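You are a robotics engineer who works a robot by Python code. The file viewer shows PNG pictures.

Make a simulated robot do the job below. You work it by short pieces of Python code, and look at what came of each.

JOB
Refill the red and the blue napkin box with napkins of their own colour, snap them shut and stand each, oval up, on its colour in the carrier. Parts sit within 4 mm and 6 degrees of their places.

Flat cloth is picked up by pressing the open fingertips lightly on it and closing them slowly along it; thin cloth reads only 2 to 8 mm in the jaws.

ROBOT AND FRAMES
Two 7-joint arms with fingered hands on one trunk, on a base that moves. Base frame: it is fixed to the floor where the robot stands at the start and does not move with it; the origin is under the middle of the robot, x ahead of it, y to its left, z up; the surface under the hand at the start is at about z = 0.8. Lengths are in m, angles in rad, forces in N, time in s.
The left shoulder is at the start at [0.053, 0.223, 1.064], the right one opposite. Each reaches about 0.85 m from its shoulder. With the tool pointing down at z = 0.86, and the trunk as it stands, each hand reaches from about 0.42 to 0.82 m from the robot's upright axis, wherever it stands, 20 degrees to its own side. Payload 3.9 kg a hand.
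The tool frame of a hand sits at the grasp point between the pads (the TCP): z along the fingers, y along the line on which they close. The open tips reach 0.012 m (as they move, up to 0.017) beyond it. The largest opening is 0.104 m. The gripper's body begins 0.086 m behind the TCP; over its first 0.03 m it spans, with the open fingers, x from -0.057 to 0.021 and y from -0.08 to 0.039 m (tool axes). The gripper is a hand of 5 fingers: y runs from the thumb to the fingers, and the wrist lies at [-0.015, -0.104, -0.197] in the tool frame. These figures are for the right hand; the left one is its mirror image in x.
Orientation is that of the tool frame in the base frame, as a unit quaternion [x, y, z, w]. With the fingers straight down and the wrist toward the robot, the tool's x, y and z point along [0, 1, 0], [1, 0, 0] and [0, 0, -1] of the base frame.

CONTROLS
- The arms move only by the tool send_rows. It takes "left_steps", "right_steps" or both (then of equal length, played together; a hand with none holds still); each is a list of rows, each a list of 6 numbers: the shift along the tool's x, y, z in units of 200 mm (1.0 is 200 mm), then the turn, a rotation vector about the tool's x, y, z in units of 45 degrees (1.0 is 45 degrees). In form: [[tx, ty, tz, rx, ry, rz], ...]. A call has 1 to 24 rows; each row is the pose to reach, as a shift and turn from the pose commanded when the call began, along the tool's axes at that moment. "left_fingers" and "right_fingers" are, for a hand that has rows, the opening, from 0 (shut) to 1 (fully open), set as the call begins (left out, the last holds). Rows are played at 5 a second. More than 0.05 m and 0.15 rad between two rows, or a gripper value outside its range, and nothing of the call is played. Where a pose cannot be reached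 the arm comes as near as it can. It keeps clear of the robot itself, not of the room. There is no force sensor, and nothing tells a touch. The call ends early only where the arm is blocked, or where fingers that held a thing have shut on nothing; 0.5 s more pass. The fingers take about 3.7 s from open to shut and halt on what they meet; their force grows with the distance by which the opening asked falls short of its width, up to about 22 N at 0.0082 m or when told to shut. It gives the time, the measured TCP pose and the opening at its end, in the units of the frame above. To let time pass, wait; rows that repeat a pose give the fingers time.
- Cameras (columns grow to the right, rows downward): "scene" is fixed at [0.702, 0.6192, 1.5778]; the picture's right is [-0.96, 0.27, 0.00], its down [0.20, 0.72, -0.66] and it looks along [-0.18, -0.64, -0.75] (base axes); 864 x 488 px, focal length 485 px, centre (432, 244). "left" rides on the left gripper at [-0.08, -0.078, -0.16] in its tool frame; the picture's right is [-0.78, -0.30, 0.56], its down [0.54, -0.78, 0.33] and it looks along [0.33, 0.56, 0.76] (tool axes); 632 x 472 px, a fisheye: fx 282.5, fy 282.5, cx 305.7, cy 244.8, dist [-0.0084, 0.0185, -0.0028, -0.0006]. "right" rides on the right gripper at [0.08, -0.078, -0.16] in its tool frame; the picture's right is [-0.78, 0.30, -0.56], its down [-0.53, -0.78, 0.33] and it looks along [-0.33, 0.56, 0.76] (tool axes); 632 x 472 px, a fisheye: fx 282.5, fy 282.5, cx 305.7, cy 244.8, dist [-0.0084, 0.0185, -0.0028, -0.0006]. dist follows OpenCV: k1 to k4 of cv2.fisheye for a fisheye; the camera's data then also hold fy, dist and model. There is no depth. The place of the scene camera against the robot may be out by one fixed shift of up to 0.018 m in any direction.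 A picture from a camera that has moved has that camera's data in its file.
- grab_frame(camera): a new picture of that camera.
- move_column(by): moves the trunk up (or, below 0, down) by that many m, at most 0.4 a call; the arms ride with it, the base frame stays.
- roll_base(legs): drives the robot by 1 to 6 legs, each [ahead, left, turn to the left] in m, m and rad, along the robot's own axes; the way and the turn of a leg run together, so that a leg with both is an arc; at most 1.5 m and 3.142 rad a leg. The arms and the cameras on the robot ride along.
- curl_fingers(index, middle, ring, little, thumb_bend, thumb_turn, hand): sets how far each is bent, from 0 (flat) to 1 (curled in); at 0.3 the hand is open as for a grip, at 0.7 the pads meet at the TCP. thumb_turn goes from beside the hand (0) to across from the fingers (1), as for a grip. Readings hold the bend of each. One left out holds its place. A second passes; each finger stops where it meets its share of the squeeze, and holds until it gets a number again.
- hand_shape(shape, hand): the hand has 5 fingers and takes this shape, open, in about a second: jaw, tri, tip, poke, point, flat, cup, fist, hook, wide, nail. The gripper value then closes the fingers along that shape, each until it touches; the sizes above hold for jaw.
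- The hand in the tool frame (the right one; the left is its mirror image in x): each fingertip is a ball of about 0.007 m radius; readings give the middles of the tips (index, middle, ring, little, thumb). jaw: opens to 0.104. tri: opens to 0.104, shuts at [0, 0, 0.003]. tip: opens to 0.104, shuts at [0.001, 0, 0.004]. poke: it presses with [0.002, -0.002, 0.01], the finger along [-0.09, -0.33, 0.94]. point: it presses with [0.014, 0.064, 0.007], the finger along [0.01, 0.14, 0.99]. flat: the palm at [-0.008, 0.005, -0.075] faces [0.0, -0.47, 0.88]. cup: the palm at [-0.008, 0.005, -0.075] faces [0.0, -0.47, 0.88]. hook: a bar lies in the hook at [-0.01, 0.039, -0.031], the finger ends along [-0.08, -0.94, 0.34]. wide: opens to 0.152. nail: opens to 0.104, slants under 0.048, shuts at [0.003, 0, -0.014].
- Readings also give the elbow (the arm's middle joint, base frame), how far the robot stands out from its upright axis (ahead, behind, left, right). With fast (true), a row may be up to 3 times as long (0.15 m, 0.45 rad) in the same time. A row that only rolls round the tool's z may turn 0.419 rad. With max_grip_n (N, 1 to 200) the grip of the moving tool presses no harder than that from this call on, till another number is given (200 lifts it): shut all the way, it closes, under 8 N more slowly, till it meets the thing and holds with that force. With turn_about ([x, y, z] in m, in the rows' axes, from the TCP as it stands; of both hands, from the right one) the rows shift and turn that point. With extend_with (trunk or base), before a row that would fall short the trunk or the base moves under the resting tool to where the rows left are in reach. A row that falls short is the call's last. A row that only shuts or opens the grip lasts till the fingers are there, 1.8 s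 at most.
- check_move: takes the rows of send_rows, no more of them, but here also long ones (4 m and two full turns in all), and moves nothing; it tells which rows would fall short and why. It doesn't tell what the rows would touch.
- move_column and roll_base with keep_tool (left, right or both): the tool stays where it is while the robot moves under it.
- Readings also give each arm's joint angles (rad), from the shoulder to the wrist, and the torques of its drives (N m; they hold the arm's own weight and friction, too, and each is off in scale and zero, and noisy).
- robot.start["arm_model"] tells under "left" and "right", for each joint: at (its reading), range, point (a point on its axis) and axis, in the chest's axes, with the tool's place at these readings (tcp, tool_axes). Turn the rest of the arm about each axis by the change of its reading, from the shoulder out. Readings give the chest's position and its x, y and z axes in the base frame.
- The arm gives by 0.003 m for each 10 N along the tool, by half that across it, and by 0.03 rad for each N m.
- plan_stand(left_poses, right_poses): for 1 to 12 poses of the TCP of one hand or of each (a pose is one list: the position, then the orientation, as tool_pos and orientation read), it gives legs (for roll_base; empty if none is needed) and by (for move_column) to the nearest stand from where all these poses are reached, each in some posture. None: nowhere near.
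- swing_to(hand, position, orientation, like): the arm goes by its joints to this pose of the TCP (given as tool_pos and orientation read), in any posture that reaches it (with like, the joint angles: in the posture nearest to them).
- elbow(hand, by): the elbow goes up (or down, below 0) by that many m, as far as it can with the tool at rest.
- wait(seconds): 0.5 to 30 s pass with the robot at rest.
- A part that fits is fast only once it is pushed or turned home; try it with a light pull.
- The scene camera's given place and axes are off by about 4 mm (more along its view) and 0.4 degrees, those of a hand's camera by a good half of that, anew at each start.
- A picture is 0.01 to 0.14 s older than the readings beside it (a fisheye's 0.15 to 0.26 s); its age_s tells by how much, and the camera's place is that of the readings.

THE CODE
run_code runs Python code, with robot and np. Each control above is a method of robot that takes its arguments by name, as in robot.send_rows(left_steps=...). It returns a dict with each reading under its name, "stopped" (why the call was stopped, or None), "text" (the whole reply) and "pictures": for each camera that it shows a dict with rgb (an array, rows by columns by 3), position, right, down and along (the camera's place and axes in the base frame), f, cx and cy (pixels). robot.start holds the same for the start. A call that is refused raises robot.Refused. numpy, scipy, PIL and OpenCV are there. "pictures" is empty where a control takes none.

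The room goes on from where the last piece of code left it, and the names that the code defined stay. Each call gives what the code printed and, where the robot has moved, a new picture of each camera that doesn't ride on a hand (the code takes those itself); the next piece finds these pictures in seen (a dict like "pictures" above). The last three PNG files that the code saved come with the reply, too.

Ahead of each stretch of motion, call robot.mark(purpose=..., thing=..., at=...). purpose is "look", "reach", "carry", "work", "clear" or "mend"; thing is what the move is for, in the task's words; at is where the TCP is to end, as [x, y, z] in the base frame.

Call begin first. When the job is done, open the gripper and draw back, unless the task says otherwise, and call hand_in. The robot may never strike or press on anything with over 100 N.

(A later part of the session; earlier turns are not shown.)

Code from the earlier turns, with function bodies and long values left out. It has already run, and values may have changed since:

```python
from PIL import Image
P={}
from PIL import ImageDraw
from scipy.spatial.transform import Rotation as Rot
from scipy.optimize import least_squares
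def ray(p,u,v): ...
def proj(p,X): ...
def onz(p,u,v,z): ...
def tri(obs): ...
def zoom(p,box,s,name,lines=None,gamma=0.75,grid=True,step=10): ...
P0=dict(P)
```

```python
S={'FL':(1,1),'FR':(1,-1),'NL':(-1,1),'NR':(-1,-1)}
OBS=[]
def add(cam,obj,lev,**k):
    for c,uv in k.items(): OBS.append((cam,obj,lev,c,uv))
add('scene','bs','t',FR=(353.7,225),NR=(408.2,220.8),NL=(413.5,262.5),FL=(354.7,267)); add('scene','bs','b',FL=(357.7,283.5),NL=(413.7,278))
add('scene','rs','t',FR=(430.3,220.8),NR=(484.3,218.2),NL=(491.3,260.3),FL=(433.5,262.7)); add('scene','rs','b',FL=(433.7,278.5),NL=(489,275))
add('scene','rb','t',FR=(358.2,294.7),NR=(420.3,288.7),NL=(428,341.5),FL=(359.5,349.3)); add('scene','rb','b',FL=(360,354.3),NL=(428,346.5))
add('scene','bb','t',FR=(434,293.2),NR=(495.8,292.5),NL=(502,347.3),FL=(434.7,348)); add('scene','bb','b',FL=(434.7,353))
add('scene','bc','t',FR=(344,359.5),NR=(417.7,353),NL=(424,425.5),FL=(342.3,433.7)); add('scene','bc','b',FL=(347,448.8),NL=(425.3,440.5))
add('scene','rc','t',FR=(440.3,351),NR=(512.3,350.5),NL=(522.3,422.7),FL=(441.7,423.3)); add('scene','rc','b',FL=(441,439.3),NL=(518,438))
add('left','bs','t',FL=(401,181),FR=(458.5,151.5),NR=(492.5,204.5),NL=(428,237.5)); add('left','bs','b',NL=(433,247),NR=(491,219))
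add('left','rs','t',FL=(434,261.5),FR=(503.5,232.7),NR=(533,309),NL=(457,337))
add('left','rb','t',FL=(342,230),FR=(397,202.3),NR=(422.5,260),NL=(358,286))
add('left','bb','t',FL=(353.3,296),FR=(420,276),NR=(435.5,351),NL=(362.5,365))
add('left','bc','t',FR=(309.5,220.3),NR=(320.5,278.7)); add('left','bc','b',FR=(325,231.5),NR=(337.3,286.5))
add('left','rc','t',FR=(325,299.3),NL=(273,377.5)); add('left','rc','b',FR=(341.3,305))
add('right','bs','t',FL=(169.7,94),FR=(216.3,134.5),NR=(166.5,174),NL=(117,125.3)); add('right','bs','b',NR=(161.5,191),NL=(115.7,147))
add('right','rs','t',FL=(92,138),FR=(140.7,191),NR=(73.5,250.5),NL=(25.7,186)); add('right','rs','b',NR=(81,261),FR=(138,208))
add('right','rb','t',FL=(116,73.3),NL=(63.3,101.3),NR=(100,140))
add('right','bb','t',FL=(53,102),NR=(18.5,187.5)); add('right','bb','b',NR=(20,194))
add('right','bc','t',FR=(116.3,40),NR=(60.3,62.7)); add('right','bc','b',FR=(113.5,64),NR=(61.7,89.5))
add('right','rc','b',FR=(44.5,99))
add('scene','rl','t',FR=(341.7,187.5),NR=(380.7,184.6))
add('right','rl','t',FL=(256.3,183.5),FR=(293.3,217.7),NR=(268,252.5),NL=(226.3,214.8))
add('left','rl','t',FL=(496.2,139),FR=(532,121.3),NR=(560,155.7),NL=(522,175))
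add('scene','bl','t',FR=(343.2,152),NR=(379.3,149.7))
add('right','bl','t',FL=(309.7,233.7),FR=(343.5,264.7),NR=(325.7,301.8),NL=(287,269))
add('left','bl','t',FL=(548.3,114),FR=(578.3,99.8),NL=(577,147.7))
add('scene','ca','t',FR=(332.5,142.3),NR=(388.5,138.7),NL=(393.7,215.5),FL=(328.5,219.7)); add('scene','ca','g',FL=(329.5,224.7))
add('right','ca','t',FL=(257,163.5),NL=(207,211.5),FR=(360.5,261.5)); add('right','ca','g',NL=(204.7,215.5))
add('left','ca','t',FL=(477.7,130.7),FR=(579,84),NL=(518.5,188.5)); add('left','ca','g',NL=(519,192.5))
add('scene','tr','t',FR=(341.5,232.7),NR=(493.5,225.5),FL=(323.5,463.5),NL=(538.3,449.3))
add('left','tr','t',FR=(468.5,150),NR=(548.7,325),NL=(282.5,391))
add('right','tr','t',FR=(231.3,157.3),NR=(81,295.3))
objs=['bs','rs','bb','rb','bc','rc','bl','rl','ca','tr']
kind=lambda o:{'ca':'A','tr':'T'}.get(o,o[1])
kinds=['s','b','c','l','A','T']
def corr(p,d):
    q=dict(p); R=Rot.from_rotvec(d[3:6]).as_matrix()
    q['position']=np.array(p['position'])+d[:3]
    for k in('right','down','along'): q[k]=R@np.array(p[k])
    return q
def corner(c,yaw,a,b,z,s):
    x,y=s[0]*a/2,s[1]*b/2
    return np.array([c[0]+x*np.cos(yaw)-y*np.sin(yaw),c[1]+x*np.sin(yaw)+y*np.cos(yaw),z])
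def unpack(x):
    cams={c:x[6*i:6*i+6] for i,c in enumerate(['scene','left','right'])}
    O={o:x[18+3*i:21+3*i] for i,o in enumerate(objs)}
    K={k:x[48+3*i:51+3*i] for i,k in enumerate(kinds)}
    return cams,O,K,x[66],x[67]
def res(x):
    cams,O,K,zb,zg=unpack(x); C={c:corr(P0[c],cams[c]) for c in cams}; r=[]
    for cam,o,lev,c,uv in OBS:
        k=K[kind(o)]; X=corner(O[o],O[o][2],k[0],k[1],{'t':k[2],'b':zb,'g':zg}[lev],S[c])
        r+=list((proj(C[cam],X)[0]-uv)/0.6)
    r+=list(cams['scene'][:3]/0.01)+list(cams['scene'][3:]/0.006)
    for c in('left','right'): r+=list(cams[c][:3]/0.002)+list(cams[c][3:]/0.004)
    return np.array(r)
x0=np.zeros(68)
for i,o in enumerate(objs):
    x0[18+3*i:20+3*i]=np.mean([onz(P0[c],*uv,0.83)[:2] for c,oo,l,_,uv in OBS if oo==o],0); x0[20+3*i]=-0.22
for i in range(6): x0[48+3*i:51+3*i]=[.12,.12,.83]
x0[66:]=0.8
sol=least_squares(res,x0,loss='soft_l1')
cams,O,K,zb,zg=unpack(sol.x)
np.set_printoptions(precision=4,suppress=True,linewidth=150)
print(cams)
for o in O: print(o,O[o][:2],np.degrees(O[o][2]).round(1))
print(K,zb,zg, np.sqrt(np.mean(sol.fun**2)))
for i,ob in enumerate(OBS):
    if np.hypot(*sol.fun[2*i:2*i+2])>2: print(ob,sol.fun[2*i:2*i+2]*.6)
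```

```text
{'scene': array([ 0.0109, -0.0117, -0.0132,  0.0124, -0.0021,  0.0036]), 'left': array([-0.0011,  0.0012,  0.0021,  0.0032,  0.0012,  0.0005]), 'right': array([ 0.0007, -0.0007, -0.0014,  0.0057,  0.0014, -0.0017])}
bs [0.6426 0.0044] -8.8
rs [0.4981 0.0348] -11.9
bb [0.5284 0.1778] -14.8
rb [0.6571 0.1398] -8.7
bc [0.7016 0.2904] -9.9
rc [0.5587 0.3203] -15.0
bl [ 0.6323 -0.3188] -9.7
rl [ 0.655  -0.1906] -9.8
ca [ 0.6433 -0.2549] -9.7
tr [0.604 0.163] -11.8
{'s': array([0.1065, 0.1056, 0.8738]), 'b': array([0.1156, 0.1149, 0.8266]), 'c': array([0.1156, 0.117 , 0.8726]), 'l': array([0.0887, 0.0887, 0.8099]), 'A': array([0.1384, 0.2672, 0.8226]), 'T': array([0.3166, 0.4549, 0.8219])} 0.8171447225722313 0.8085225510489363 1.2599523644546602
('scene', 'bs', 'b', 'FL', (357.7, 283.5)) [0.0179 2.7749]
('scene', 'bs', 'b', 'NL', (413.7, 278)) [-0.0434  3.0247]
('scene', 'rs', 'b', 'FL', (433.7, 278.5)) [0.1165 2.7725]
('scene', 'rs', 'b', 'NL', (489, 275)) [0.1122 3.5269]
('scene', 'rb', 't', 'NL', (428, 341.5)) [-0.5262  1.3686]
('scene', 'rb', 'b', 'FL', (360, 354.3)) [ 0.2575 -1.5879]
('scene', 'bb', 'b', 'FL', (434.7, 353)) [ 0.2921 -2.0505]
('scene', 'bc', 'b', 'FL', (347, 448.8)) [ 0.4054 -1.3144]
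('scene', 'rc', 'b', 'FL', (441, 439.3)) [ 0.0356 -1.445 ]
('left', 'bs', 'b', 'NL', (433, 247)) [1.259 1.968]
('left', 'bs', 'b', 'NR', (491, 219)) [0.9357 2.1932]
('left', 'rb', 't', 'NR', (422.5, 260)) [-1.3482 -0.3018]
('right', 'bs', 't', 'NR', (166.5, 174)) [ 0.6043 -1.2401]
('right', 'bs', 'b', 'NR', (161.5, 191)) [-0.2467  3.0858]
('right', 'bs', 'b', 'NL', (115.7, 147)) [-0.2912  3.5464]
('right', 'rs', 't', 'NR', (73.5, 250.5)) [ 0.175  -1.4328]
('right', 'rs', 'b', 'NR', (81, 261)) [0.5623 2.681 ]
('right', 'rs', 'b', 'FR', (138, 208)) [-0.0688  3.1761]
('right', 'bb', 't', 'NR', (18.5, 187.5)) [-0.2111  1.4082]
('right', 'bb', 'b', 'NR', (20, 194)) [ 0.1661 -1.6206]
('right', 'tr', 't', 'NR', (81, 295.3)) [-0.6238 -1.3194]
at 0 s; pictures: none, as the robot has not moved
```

```python
def res(x):
    cams,O,K,zb,zg=unpack(x); C={c:corr(P0[c],cams[c]) for c in cams}; r=[]
    ZB={'s':x[68],'b':zb,'c':x[69]}
    for cam,o,lev,c,uv in OBS:
        k=K[kind(o)]; X=corner(O[o],O[o][2],k[0],k[1],{'t':k[2],'b':ZB.get(kind(o)),'g':zg}[lev],S[c])
        r+=list((proj(C[cam],X)[0]-uv)/0.6)
    r+=list(cams['scene'][:3]/0.01)+list(cams['scene'][3:]/0.006)
    for c in('left','right'): r+=list(cams[c][:3]/0.002)+list(cams[c][3:]/0.004)
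    return np.array(r)
sol=least_squares(res,np.r_[sol.x[:68],.81,.81],loss='soft_l1')
cams,O,K,zb,zg=unpack(sol.x)
print(cams)
for o in O: print(o,O[o][:2],np.degrees(O[o][2]).round(1))
print(K,zb,zg,sol.x[68:], np.sqrt(np.mean(sol.fun**2)))
for i,ob in enumerate(OBS):
    if np.hypot(*sol.fun[2*i:2*i+2])>2: print(ob,sol.fun[2*i:2*i+2]*.6)
def avg(cam,n=8):
    ps=[robot.grab_frame(camera=cam)['pictures'][cam] for _ in range(n)]
    p=dict(ps[-1]); p['rgb']=np.mean([q['rgb'].astype(float) for q in ps],0); return p
A0={c:avg(c) for c in P0}
zoom(A0['right'],(0,60,170,210),8,'a.png',gamma=0.55,grid=False)
zoom(A0['scene'],(345,250,515,365),8,'b.png',gamma=0.55,grid=False)
zoom(A0['left'],(330,190,500,380),7,'c.png',gamma=0.55,grid=False)
```

```text
{'scene': array([ 0.0132, -0.008 , -0.0134,  0.0088, -0.0004,  0.0028]), 'left': array([-0.001 ,  0.0009,  0.0019, -0.0005,  0.0027,  0.001 ]), 'right': array([ 0.0006, -0.0006, -0.0012, -0.0005,  0.0025, -0.0019])}
bs [0.6423 0.0029] -8.6
rs [0.4977 0.0331] -11.8
bb [0.5284 0.1768] -14.8
rb [0.6573 0.1379] -8.6
bc [0.7026 0.2899] -9.8
rc [0.5588 0.3199] -14.8
bl [ 0.6323 -0.3216] -9.6
rl [ 0.6548 -0.1929] -9.7
ca [ 0.6434 -0.2578] -9.6
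tr [0.6042 0.1619] -11.8
{'s': array([0.1068, 0.1061, 0.8725]), 'b': array([0.1159, 0.1146, 0.8241]), 'c': array([0.1165, 0.1168, 0.8693]), 'l': array([0.0888, 0.089 , 0.8099]), 'A': array([0.139 , 0.2688, 0.8221]), 'T': array([0.318 , 0.4575, 0.8199])} 0.8089425468252255 0.8079881013808848 [0.8252 0.8107] 0.6834241298426867
('left', 'rb', 't', 'NR', (422.5, 260)) [-1.3365 -0.3342]
('left', 'bb', 't', 'FR', (420, 276)) [-1.3348  0.5577]
('left', 'bb', 't', 'NR', (435.5, 351)) [-1.5598 -0.5922]
('right', 'bb', 't', 'NR', (18.5, 187.5)) [-0.5196  1.1821]
at 0 s; pictures: a.png, b.png, c.png
```

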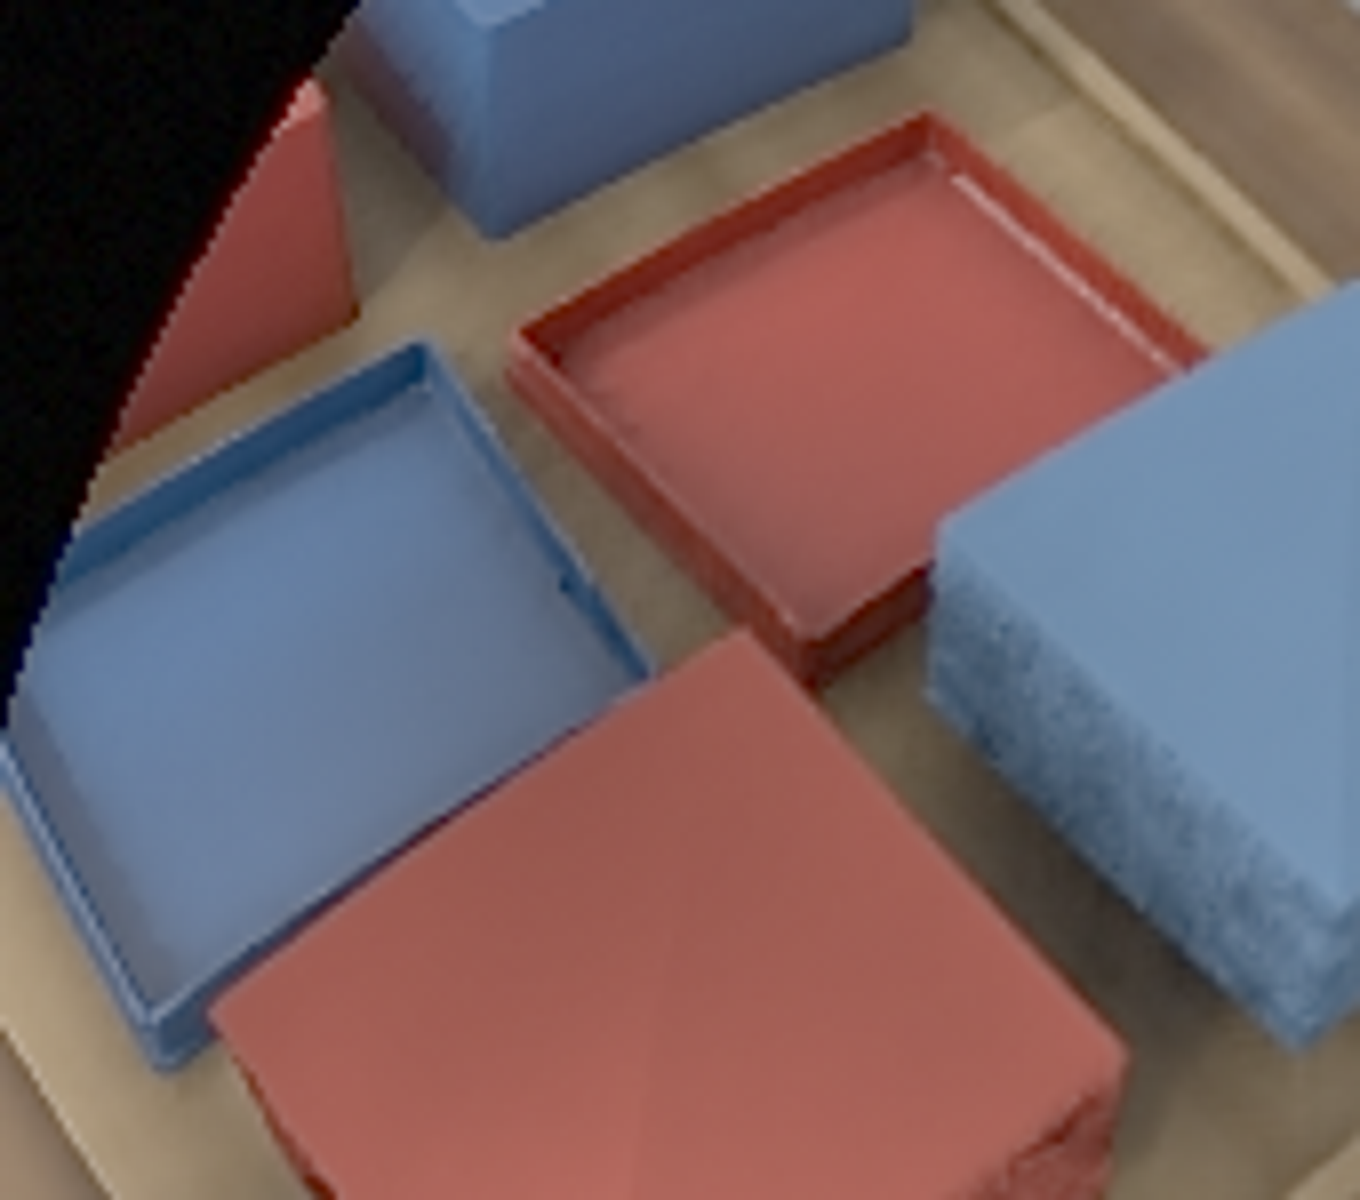

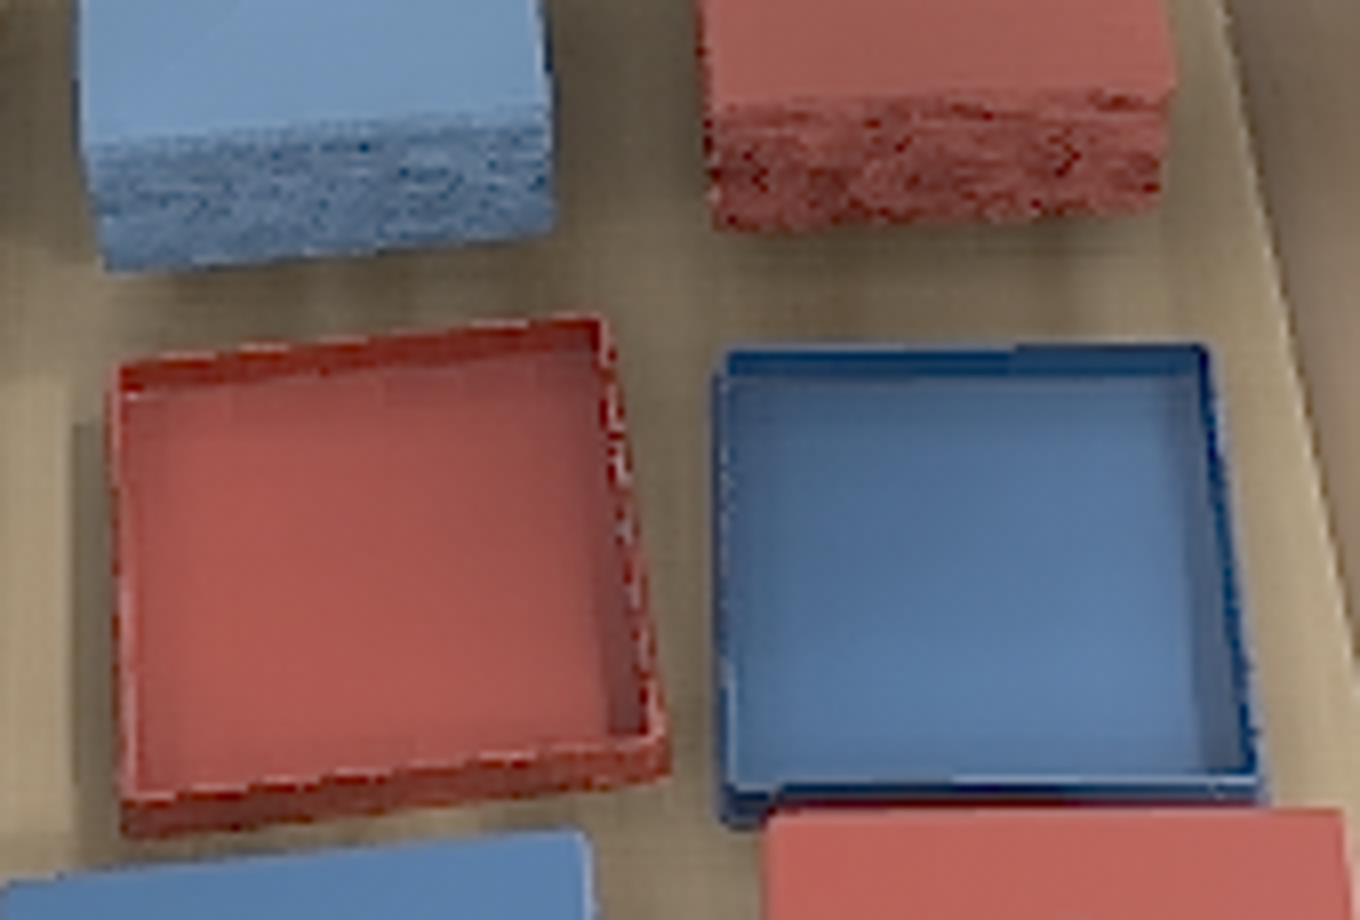

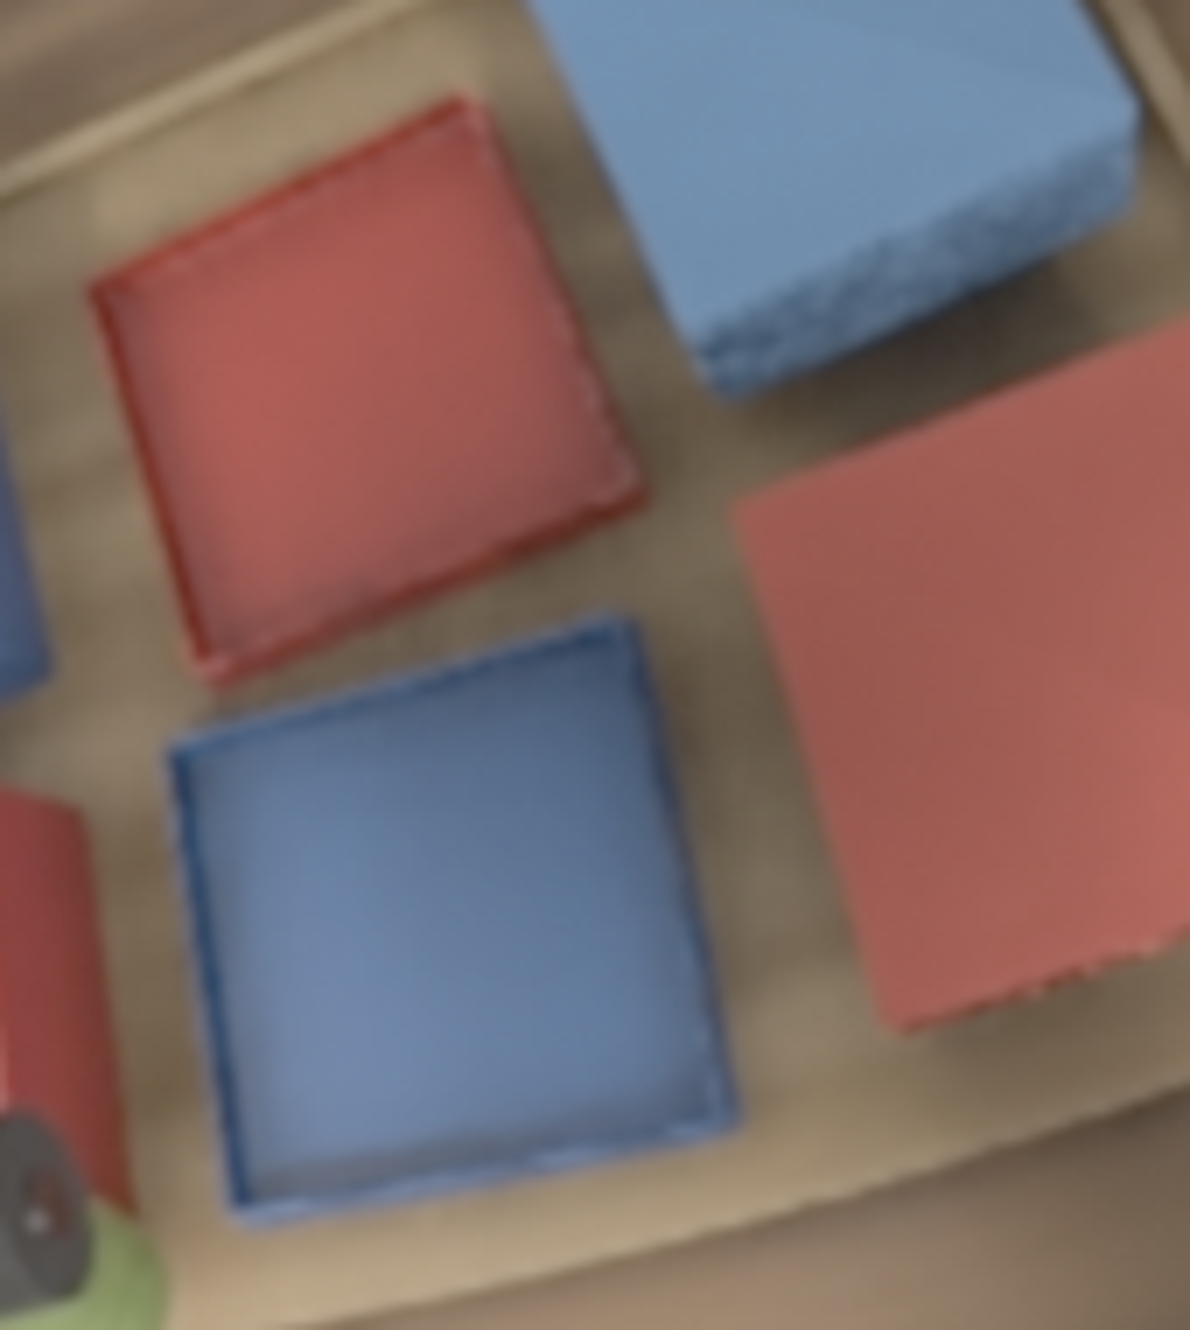

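```python
CS=corr(P0['scene'],cams['scene'])
for uv in [(672,487),(544,158),(269,487),(308,123),(520,111)]: print(uv,onz(CS,*uv,0.805))
for uv in [(650,420),(686,365),(670,305),(630,283),(592,272)]: print('base',uv,onz(CS,*uv,0.15),onz(CS,*uv,0.5))
R0=np.array([[0,1,0],[1,0,0],[0,0,-1.]]).T
def Rt(yaw,pitch=0): return Rot.from_euler('z',yaw).as_matrix()@Rot.from_euler('y',pitch).as_matrix()@R0
def pose(p,R): return list(map(float,p))+list(map(float,Rot.from_matrix(R).as_quat()))
L=[pose([*O[o][:2],0.85],Rt(O[o][2])) for o in ['bs','rs','bb','rb','bc','rc','bl','rl']]+[pose([*O[o][:2],0.95],Rt(O[o][2])) for o in ['rs','bc','bl']]
print(robot.plan_stand(left_poses=L)['text'])
print(robot.plan_stand(right_poses=L)['text'])
st=robot.start
def rel(p0,Ra,p,R): return list(map(float,np.r_[Ra.T@(np.array(p)-p0)/0.2,Rot.from_matrix(Ra.T@R).as_rotvec()/(np.pi/4)]))
for h in('left','right'):
    p0=np.array(st[h+'_tool_pos']); Ra=Rot.from_quat(st[h+'_orientation']).as_matrix()
    for o in ['bs','rs','bb','rb','bc','rc','bl','rl']:
        print(h,o,robot.check_move(**{h+'_steps':[rel(p0,Ra,[*O[o][:2],z],Rt(O[o][2])) for z in(0.95,0.85)]})['text'])
```

```text
(672, 487) [0.3263 0.5151 0.805 ]
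(544, 158) [ 0.1954 -0.2248  0.805 ]
(269, 487) [0.8882 0.3594 0.805 ]
(308, 123) [ 0.7398 -0.526   0.805 ]
(520, 111) [ 0.1751 -0.4288  0.805 ]
base (650, 420) [-0.0525  0.2553  0.15  ] [0.1375 0.3434 0.5   ]
base (686, 365) [-0.2606  0.1297  0.15  ] [-0.0192  0.2489  0.5   ]
base (670, 305) [-0.3438 -0.0843  0.15  ] [-0.0817  0.0878  0.5   ]
base (630, 283) [-0.2591 -0.2066  0.15  ] [-0.018  -0.0042  0.5   ]
base (592, 272) [-0.1503 -0.2889  0.15  ] [ 0.0638 -0.0661  0.5   ]
legs: [[0.0, -0.075, 0.0], [0.0, 0.0, -0.524]]
by: 0.0
legs: [[0.075, 0.225, 0.0]]
by: -0.1
left bs every row is in reach
left fingertips at the last pose, as now bent (base frame): [[0.698, -0.012, 0.848], [0.702, 0.005, 0.847], [0.705, 0.021, 0.851], [0.704, 0.037, 0.87], [0.583, 0.011, 0.849]]
left rs every row is in reach
left fingertips at the last pose, as now bent (base frame): [[0.553, 0.015, 0.848], [0.557, 0.031, 0.847], [0.561, 0.048, 0.851], [0.561, 0.063, 0.87], [0.439, 0.045, 0.848]]
left bb every row is in reach
left fingertips at the last pose, as now bent (base frame): [[0.582, 0.156, 0.848], [0.587, 0.172, 0.847], [0.593, 0.188, 0.851], [0.593, 0.203, 0.87], [0.47, 0.191, 0.848]]
left rb every row is in reach
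left fingertips at the last pose, as now bent (base frame): [[0.713, 0.123, 0.848], [0.716, 0.14, 0.847], [0.72, 0.156, 0.851], [0.719, 0.172, 0.87], [0.598, 0.146, 0.849]]
left bc every row is in reach
left fingertips at the last pose, as now bent (base frame): [[0.758, 0.274, 0.848], [0.762, 0.291, 0.847], [0.765, 0.307, 0.851], [0.765, 0.322, 0.87], [0.643, 0.3, 0.849]]
left rc every row is in reach
left fingertips at the last pose, as now bent (base frame): [[0.612, 0.299, 0.848], [0.617, 0.315, 0.847], [0.623, 0.331, 0.851], [0.624, 0.347, 0.87], [0.501, 0.334, 0.848]]
left bl left hand would fall short: row 1, 2 (row 1: joint 2 at its end (1 is at the shoulder); short by 0.128 m and 0.052 rad; no clear posture reaches the last pose from here; it does with the base 0.0 m ahead and -0.2 to the left; with extend_with the robot looks for a place from which the rows are in reach)
left fingertips at the last pose, as now bent (base frame): [[0.688, -0.337, 0.848], [0.692, -0.321, 0.847], [0.696, -0.304, 0.851], [0.695, -0.289, 0.87], [0.574, -0.312, 0.849]]
left rl left hand would fall short: row 1, 2 (row 1: joint 2 at its end (1 is at the shoulder); short by 0.018 m and 0.0 rad; the last pose is in reach with the trunk moved by -0.05 m; with extend_with the robot looks for a place from which the rows are in reach)
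left fingertips at the last pose, as now bent (base frame): [[0.71, -0.209, 0.848], [0.714, -0.192, 0.847], [0.718, -0.176, 0.851], [0.718, -0.16, 0.87], [0.596, -0.183, 0.849]]
right bs every row is in reach
right fingertips at the last pose, as now bent (base frame): [[0.699, 0.001, 0.85], [0.697, -0.016, 0.849], [0.695, -0.033, 0.853], [0.69, -0.048, 0.872], [0.582, 0.012, 0.851]]
right rs every row is in reach
right fingertips at the last pose, as now bent (base frame): [[0.554, 0.028, 0.85], [0.552, 0.011, 0.849], [0.548, -0.006, 0.853], [0.543, -0.02, 0.872], [0.438, 0.046, 0.851]]
right bb right hand would fall short: row 1, 2 (row 1: the arm would meet the other arm; short by 0.062 m and 0.052 rad; another posture of the arm reaches the last pose; with extend_with the robot looks for a place from which the rows are in reach)
right fingertips at the last pose, as now bent (base frame): [[0.584, 0.168, 0.85], [0.581, 0.151, 0.849], [0.577, 0.135, 0.853], [0.571, 0.121, 0.872], [0.47, 0.192, 0.851]]
right rb right hand would fall short: row 1, 2 (row 1: the arm would meet the other arm; short by 0.044 m and 0.017 rad; no clear posture reaches the last pose from here; it does with the base 0.071 m ahead and 0.071 to the left; it does with the tool turned by [0.262, -0.035, 0.0] rad about the base axes; with extend_with the robot looks for a place from which the rows are in reach)
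right fingertips at the last pose, as now bent (base frame): [[0.714, 0.136, 0.85], [0.712, 0.119, 0.849], [0.71, 0.102, 0.853], [0.706, 0.087, 0.872], [0.597, 0.147, 0.851]]
right bc right hand would fall short: row 1, 2 (row 1: the arm would meet the other arm; short by 0.207 m and 0.07 rad; no clear posture reaches the last pose from here; it does with the base 0.212 m ahead and 0.212 to the left; with extend_with the robot looks for a place from which the rows are in reach)
right fingertips at the last pose, as now bent (base frame): [[0.759, 0.286, 0.85], [0.757, 0.269, 0.849], [0.754, 0.253, 0.853], [0.75, 0.238, 0.872], [0.643, 0.3, 0.851]]
right rc right hand would fall short: row 1, 2 (row 1: the arm would meet the other arm; short by 0.206 m and 0.087 rad; no clear posture reaches the last pose from here; it does with the base 0.141 m ahead and 0.141 to the left; with extend_with the robot looks for a place from which the rows are in reach)
right fingertips at the last pose, as now bent (base frame): [[0.615, 0.311, 0.85], [0.611, 0.295, 0.849], [0.607, 0.278, 0.853], [0.601, 0.264, 0.872], [0.5, 0.335, 0.851]]
right bl every row is in reach
right fingertips at the last pose, as now bent (base frame): [[0.689, -0.325, 0.85], [0.687, -0.342, 0.848], [0.684, -0.359, 0.852], [0.68, -0.373, 0.871], [0.573, -0.311, 0.85]]
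right rl every row is in reach
right fingertips at the last pose, as now bent (base frame): [[0.711, -0.196, 0.85], [0.709, -0.213, 0.849], [0.707, -0.23, 0.853], [0.702, -0.244, 0.872], [0.595, -0.182, 0.851]]
at 0 s; pictures: scene
```

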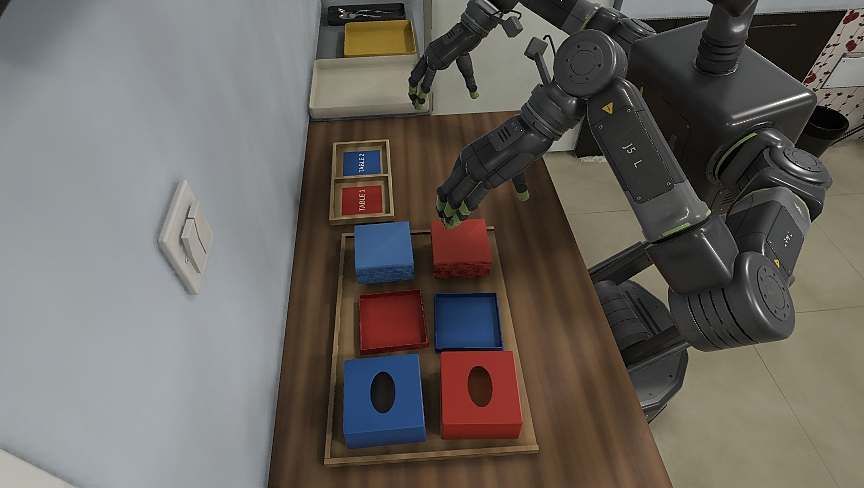

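```python
from scipy.spatial.transform import Slerp
from scipy.ndimage import gaussian_filter1d, map_coordinates, gaussian_filter
CMD={'p':np.array(st['left_tool_pos']),'R':Rot.from_quat(st['left_orientation']).as_matrix()}
LOG=[]
def path(way,R1=None,step=0.035,blend=0.03,nmin=2,rot_span=(0,1)):
    pts=[CMD['p']]+[np.array(w,float) for w in way]
    D=[pts[0]]
    for i in range(1,len(pts)-1):
        a,b,c=pts[i-1],pts[i],pts[i+1]; la,lc=np.linalg.norm(b-a),np.linalg.norm(c-b)
        s=b+(a-b)*min(blend,la*.49)/la; e=b+(c-b)*min(blend,lc*.49)/lc
        D+=[(1-t)**2*s+2*t*(1-t)*b+t*t*e for t in np.linspace(0,1,12)]
    D=np.array(D+[pts[-1]]); s=np.r_[0,np.cumsum(np.linalg.norm(np.diff(D,axis=0),axis=1))]+np.arange(len(D))*1e-9
    R1=CMD['R'] if R1 is None else R1
    ang=Rot.from_matrix(CMD['R'].T@R1).magnitude()
    n=int(min(24,max(nmin,np.ceil(1.3*s[-1]/step),np.ceil(1.5*ang/0.1))))
    t=np.arange(1,n+1)/n; u=0.4*t+0.6*(3*t*t-2*t**3)
    sl=Slerp([0,1],Rot.from_matrix([CMD['R'],R1]))
    return [(np.array([np.interp(k*s[-1],s,D[:,j]) for j in range(3)]),sl(np.clip((k-rot_span[0])/(rot_span[1]-rot_span[0]),0,1)).as_matrix()) for k in u]
def report(r):
    p=np.array(r['left_tool_pos']); R=Rot.from_quat(r['left_orientation']).as_matrix()
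    print('t',r['clock'],'stopped',r['stopped'],'pos',p,'err mm',((p-CMD['p'])*1000).round(1),'rot err deg',np.degrees(Rot.from_matrix(R@CMD['R'].T).as_rotvec()).round(2),'w',r['left_width'])
    print(' tips',r['left_fingertips'],'bend',r['left_bend']); print(' q',r['left_joint angles'],'tau',r['left_joint torques'])
def play(ps,**kw):
    rows=[rel(CMD['p'],CMD['R'],p,R) for p,R in ps]
    r=robot.send_rows(left_steps=rows,**kw)
    CMD['p'],CMD['R']=ps[-1][0].copy(),ps[-1][1].copy()
    LOG.append((dict(CMD),{k:v for k,v in r.items() if k!='pictures'}))
    report(r)
    if r['stopped']: print(r['text'])
    return r
def check(ps): print(robot.check_move(left_steps=[rel(CMD['p'],CMD['R'],p,R) for p,R in ps])['text'])
XO=0.006
def tcp_for(c,yaw,z): 
    R=Rt(yaw); return np.r_[c[:2],z]-R[:,0]*XO,R
p,R=tcp_for(O['rs'],O['rs'][2],0.900)
robot.mark(purpose='reach',thing='red napkins',at=[float(p[0]),float(p[1]),0.851])
r=robot.hand_shape(shape='wide',hand='left'); report(r)
ps=path([p+[0,0,0.05],p],R,blend=0.04); check(ps)
r=play(ps,left_fingers=0.87); print(r['text'])
V1={c:avg(c,4) for c in P0}
zoom(V1['left'],(0,0,632,472),2,'a.png',grid=False)
zoom(V1['right'],(0,0,316,320),4,'b.png',grid=False)
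zoom(V1['scene'],(380,120,600,320),5,'c.png',grid=False)
```

```text
t 0.9 stopped None pos [0.5124 0.1601 1.0898] err mm [0.2 0.  0. ] rot err deg [0. 0. 0.] w 0.1508
 tips [[-0.0061, 0.0806, -0.0131], [0.0113, 0.0822, -0.0114], [0.0278, 0.0795, -0.0128], [0.0451, 0.0752, -0.0344], [0.0002, -0.0827, -0.0145]] bend [0.15, 0.17, 0.16, 0.03, 0.0, 1.0]
 q [1.894, 0.661, -1.047, 1.812, 1.253, -1.859, 1.007] tau [11.14, -0.98, 3.35, -0.94, -0.8, 0.84, 0.14]
every row is in reach
left fingertips at the last pose, as now bent (base frame): [[0.574, 0.004, 0.915], [0.578, 0.021, 0.913], [0.579, 0.038, 0.914], [0.578, 0.056, 0.936], [0.414, 0.044, 0.915]]
t 3.9 stopped None pos [0.4946 0.0277 0.899 ] err mm [-1.9  0.5 -1. ] rot err deg [0.18 0.14 0.44] w 0.132
 tips [[-0.0061, 0.0731, -0.0061], [0.0108, 0.0729, -0.0057], [0.0278, 0.0745, -0.0091], [0.0439, 0.0701, -0.0306], [0.0014, -0.0736, -0.0075]] bend [0.22, 0.22, 0.2, 0.13, 0.0, 1.0]
 q [1.62, 0.482, -1.342, 1.99, 0.944, -1.574, 1.232] tau [12.21, 0.32, 4.89, 0.26, -0.75, 0.41, 0.05]
clock: 3.9
left_tool_pos: [0.4946, 0.0277, 0.899]
left_orientation: [0.774, 0.634, 0.0, -0.002]
left_width: 0.132
left_shape: wide
left_bend: [0.22, 0.22, 0.2, 0.13, 0.0, 1.0]
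left_fingertips: [[-0.0061, 0.0731, -0.0061], [0.0108, 0.0729, -0.0057], [0.0278, 0.0745, -0.0091], [0.0439, 0.0701, -0.0306], [0.0014, -0.0736, -0.0075]]
left_joint angles: [1.62, 0.482, -1.342, 1.99, 0.944, -1.574, 1.232]
left_joint torques: [12.21, 0.32, 4.89, 0.26, -0.75, 0.41, 0.05]
left_elbow: [0.3493, 0.3569, 1.0395]
right_tool_pos: [0.4607, -0.1995, 1.0281]
right_orientation: [0.707, 0.707, -0.001, -0.001]
right_width: 0.1037
right_shape: jaw
right_bend: [0.3, 0.3, 0.3, 0.3, 0.3, 0.97]
right_fingertips: [[0.006, 0.0576, 0.0024], [-0.0107, 0.0587, 0.0044], [-0.0286, 0.0596, -0.0003], [-0.0426, 0.0575, -0.0196], [-0.0007, -0.0598, 0.0013]]
right_joint angles: [2.126, 0.967, -1.466, 2.122, 1.407, -1.562, 1.15]
right_joint torques: [10.02, -2.59, 6.4, -2.86, -0.84, 0.38, -0.01]
right_elbow: [0.2357, -0.4811, 1.1482]
left joints allow a turn about the tool's z of: [3.665, -2.094]
trunk travel left (down, up): [-0.187, 0.204]
robot x, y, heading: [0.001, 0.0028, -0.001]
stands out: [0.584, 0.419, 0.423, 0.548]
chest position: [0.0146, -0.001, 1.0689]
chest axes: [[0.9885, 0.0001, -0.1511], [0.0, 1.0, 0.0008], [0.1511, -0.0008, 0.9885]]
at 4 s; pictures: scene, a.png, b.png, c.png
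```

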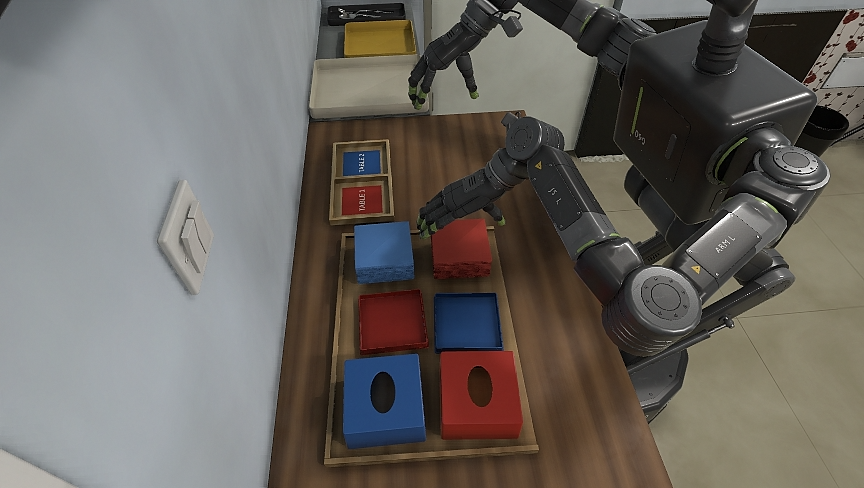

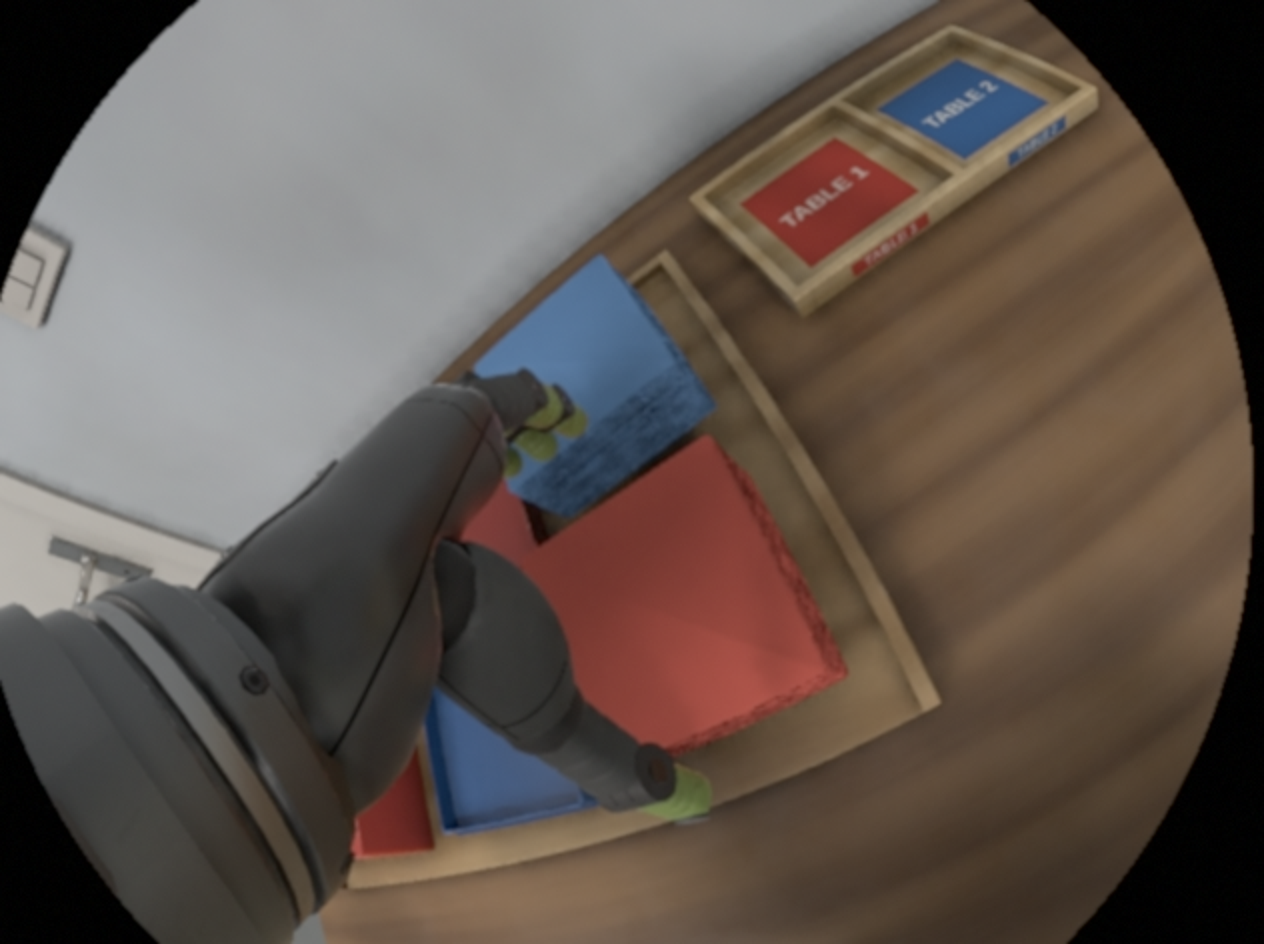

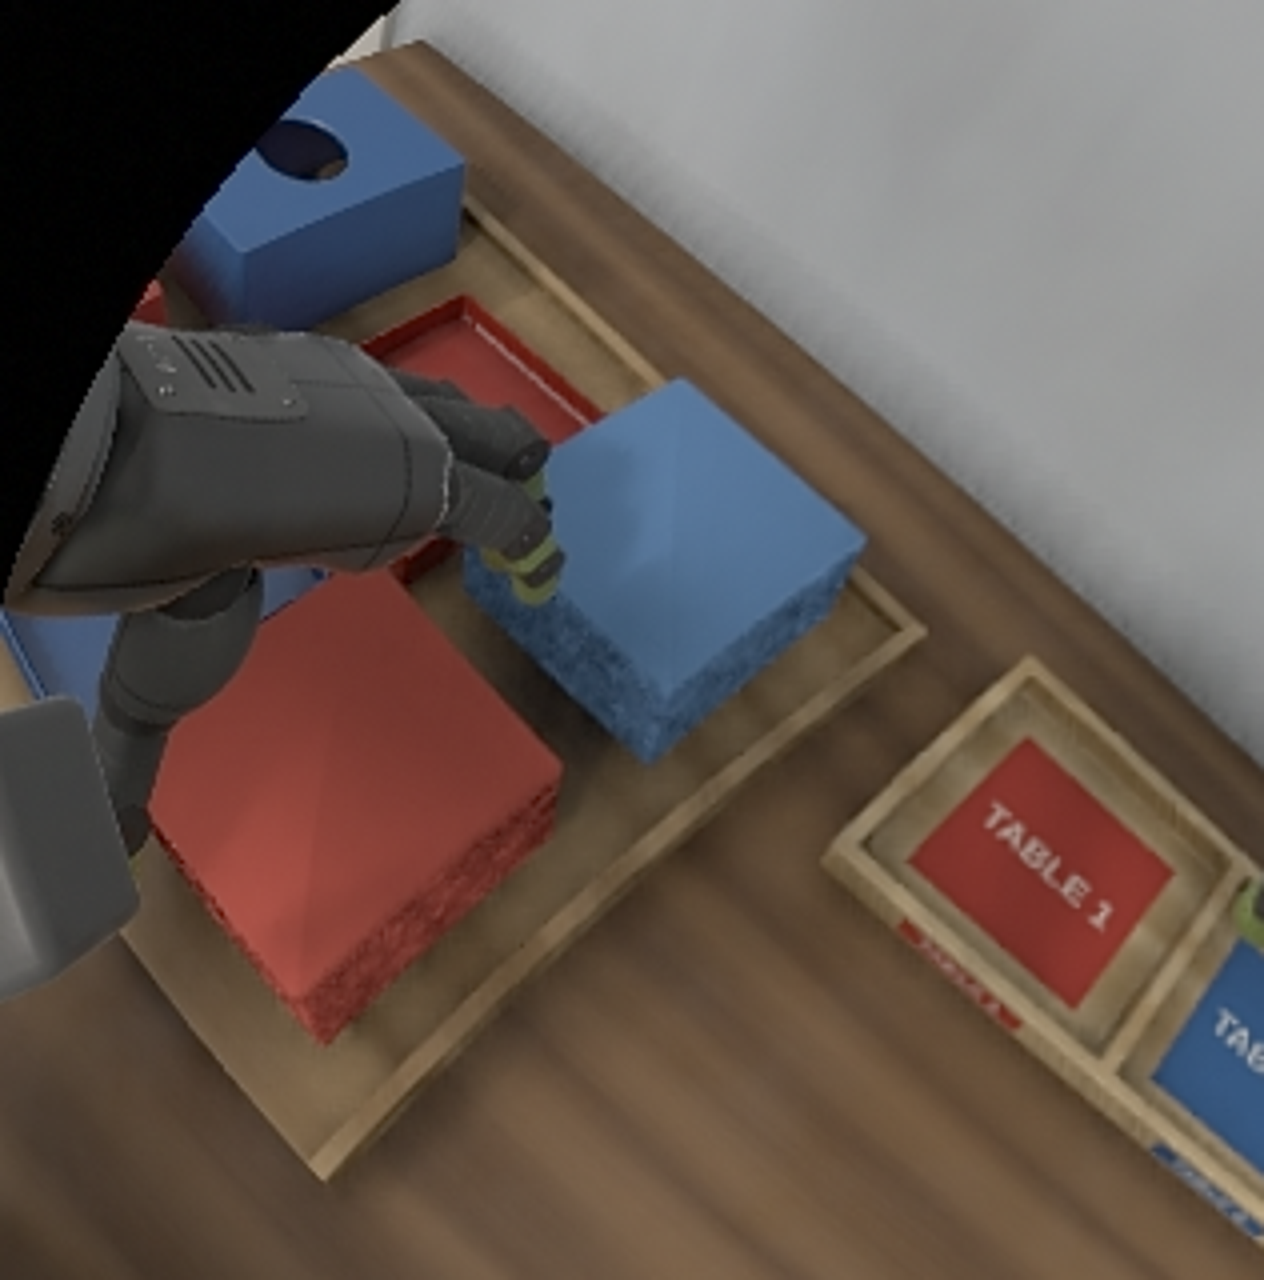

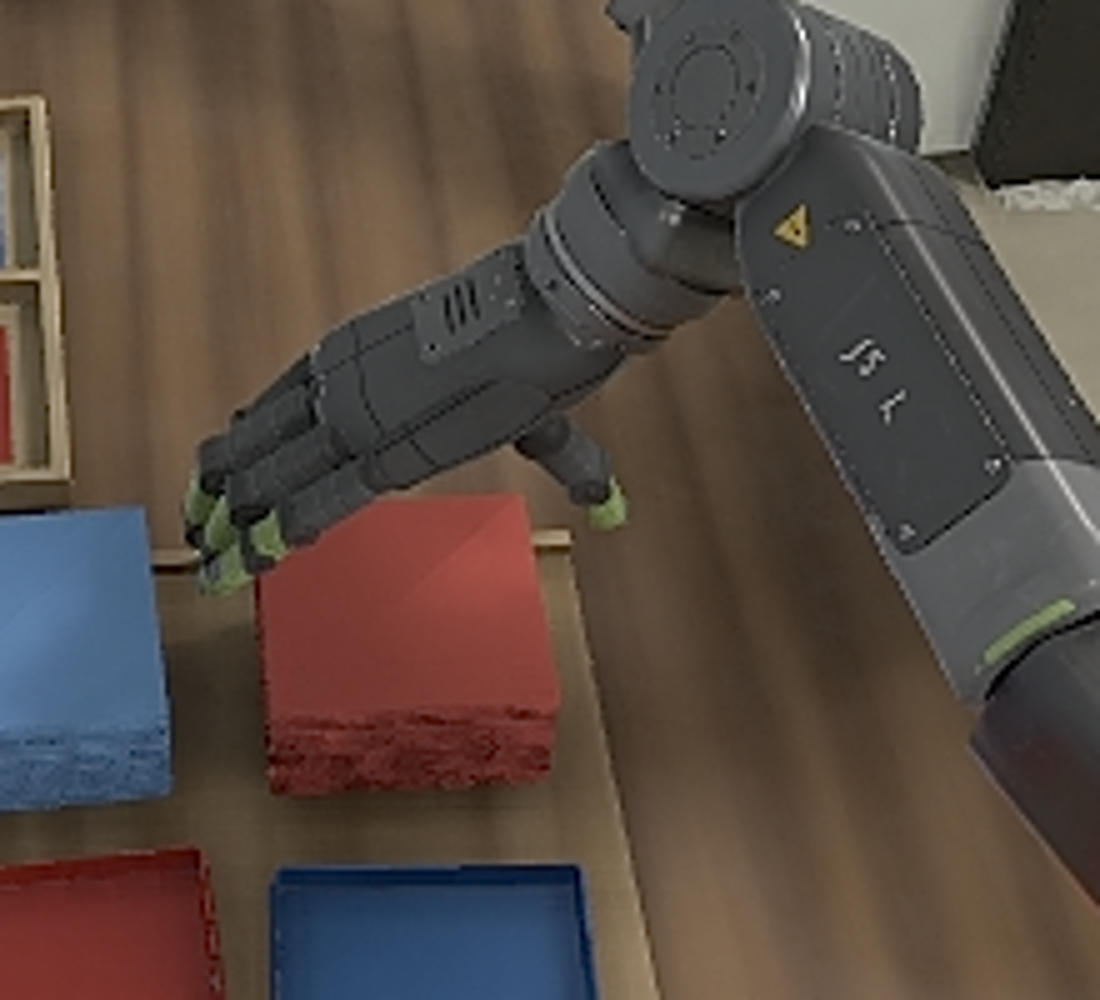

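```python
def camR(p): return np.array([p['right'],p['down'],p['along']]).T
def corr_local(p,d):
    M=camR(p); return corr(p,np.r_[M@d[:3],M@d[3:]])
M=camR(P0['left']); DL=np.r_[M.T@cams['left'][:3],M.T@cams['left'][3:]]
def rect(c,yaw,a,b,z): return [corner(c,yaw,a,b,z,S[k]) for k in('FL','FR','NR','NL','FL')]
def model_lines(skip=()):
    Ls=[]
    for o in objs:
        if o in skip: continue
        k=K[kind(o)]; Ls.append(rect(O[o],O[o][2],k[0],k[1],k[2]))
        if kind(o)=='s': Ls.append(rect(O[o],O[o][2],k[0],k[1],0.8252))
    return Ls
pl=corr_local(V1['left'],DL)
zoom(pl,(160,0,580,460),3,'a.png',model_lines(),grid=False)
zoom(pl,(200,115,480,430),4,'b.png')
zoom(pl,(335,5,560,170),6,'c.png')
```

```text
at 4 s; pictures: a.png, b.png, c.png
```

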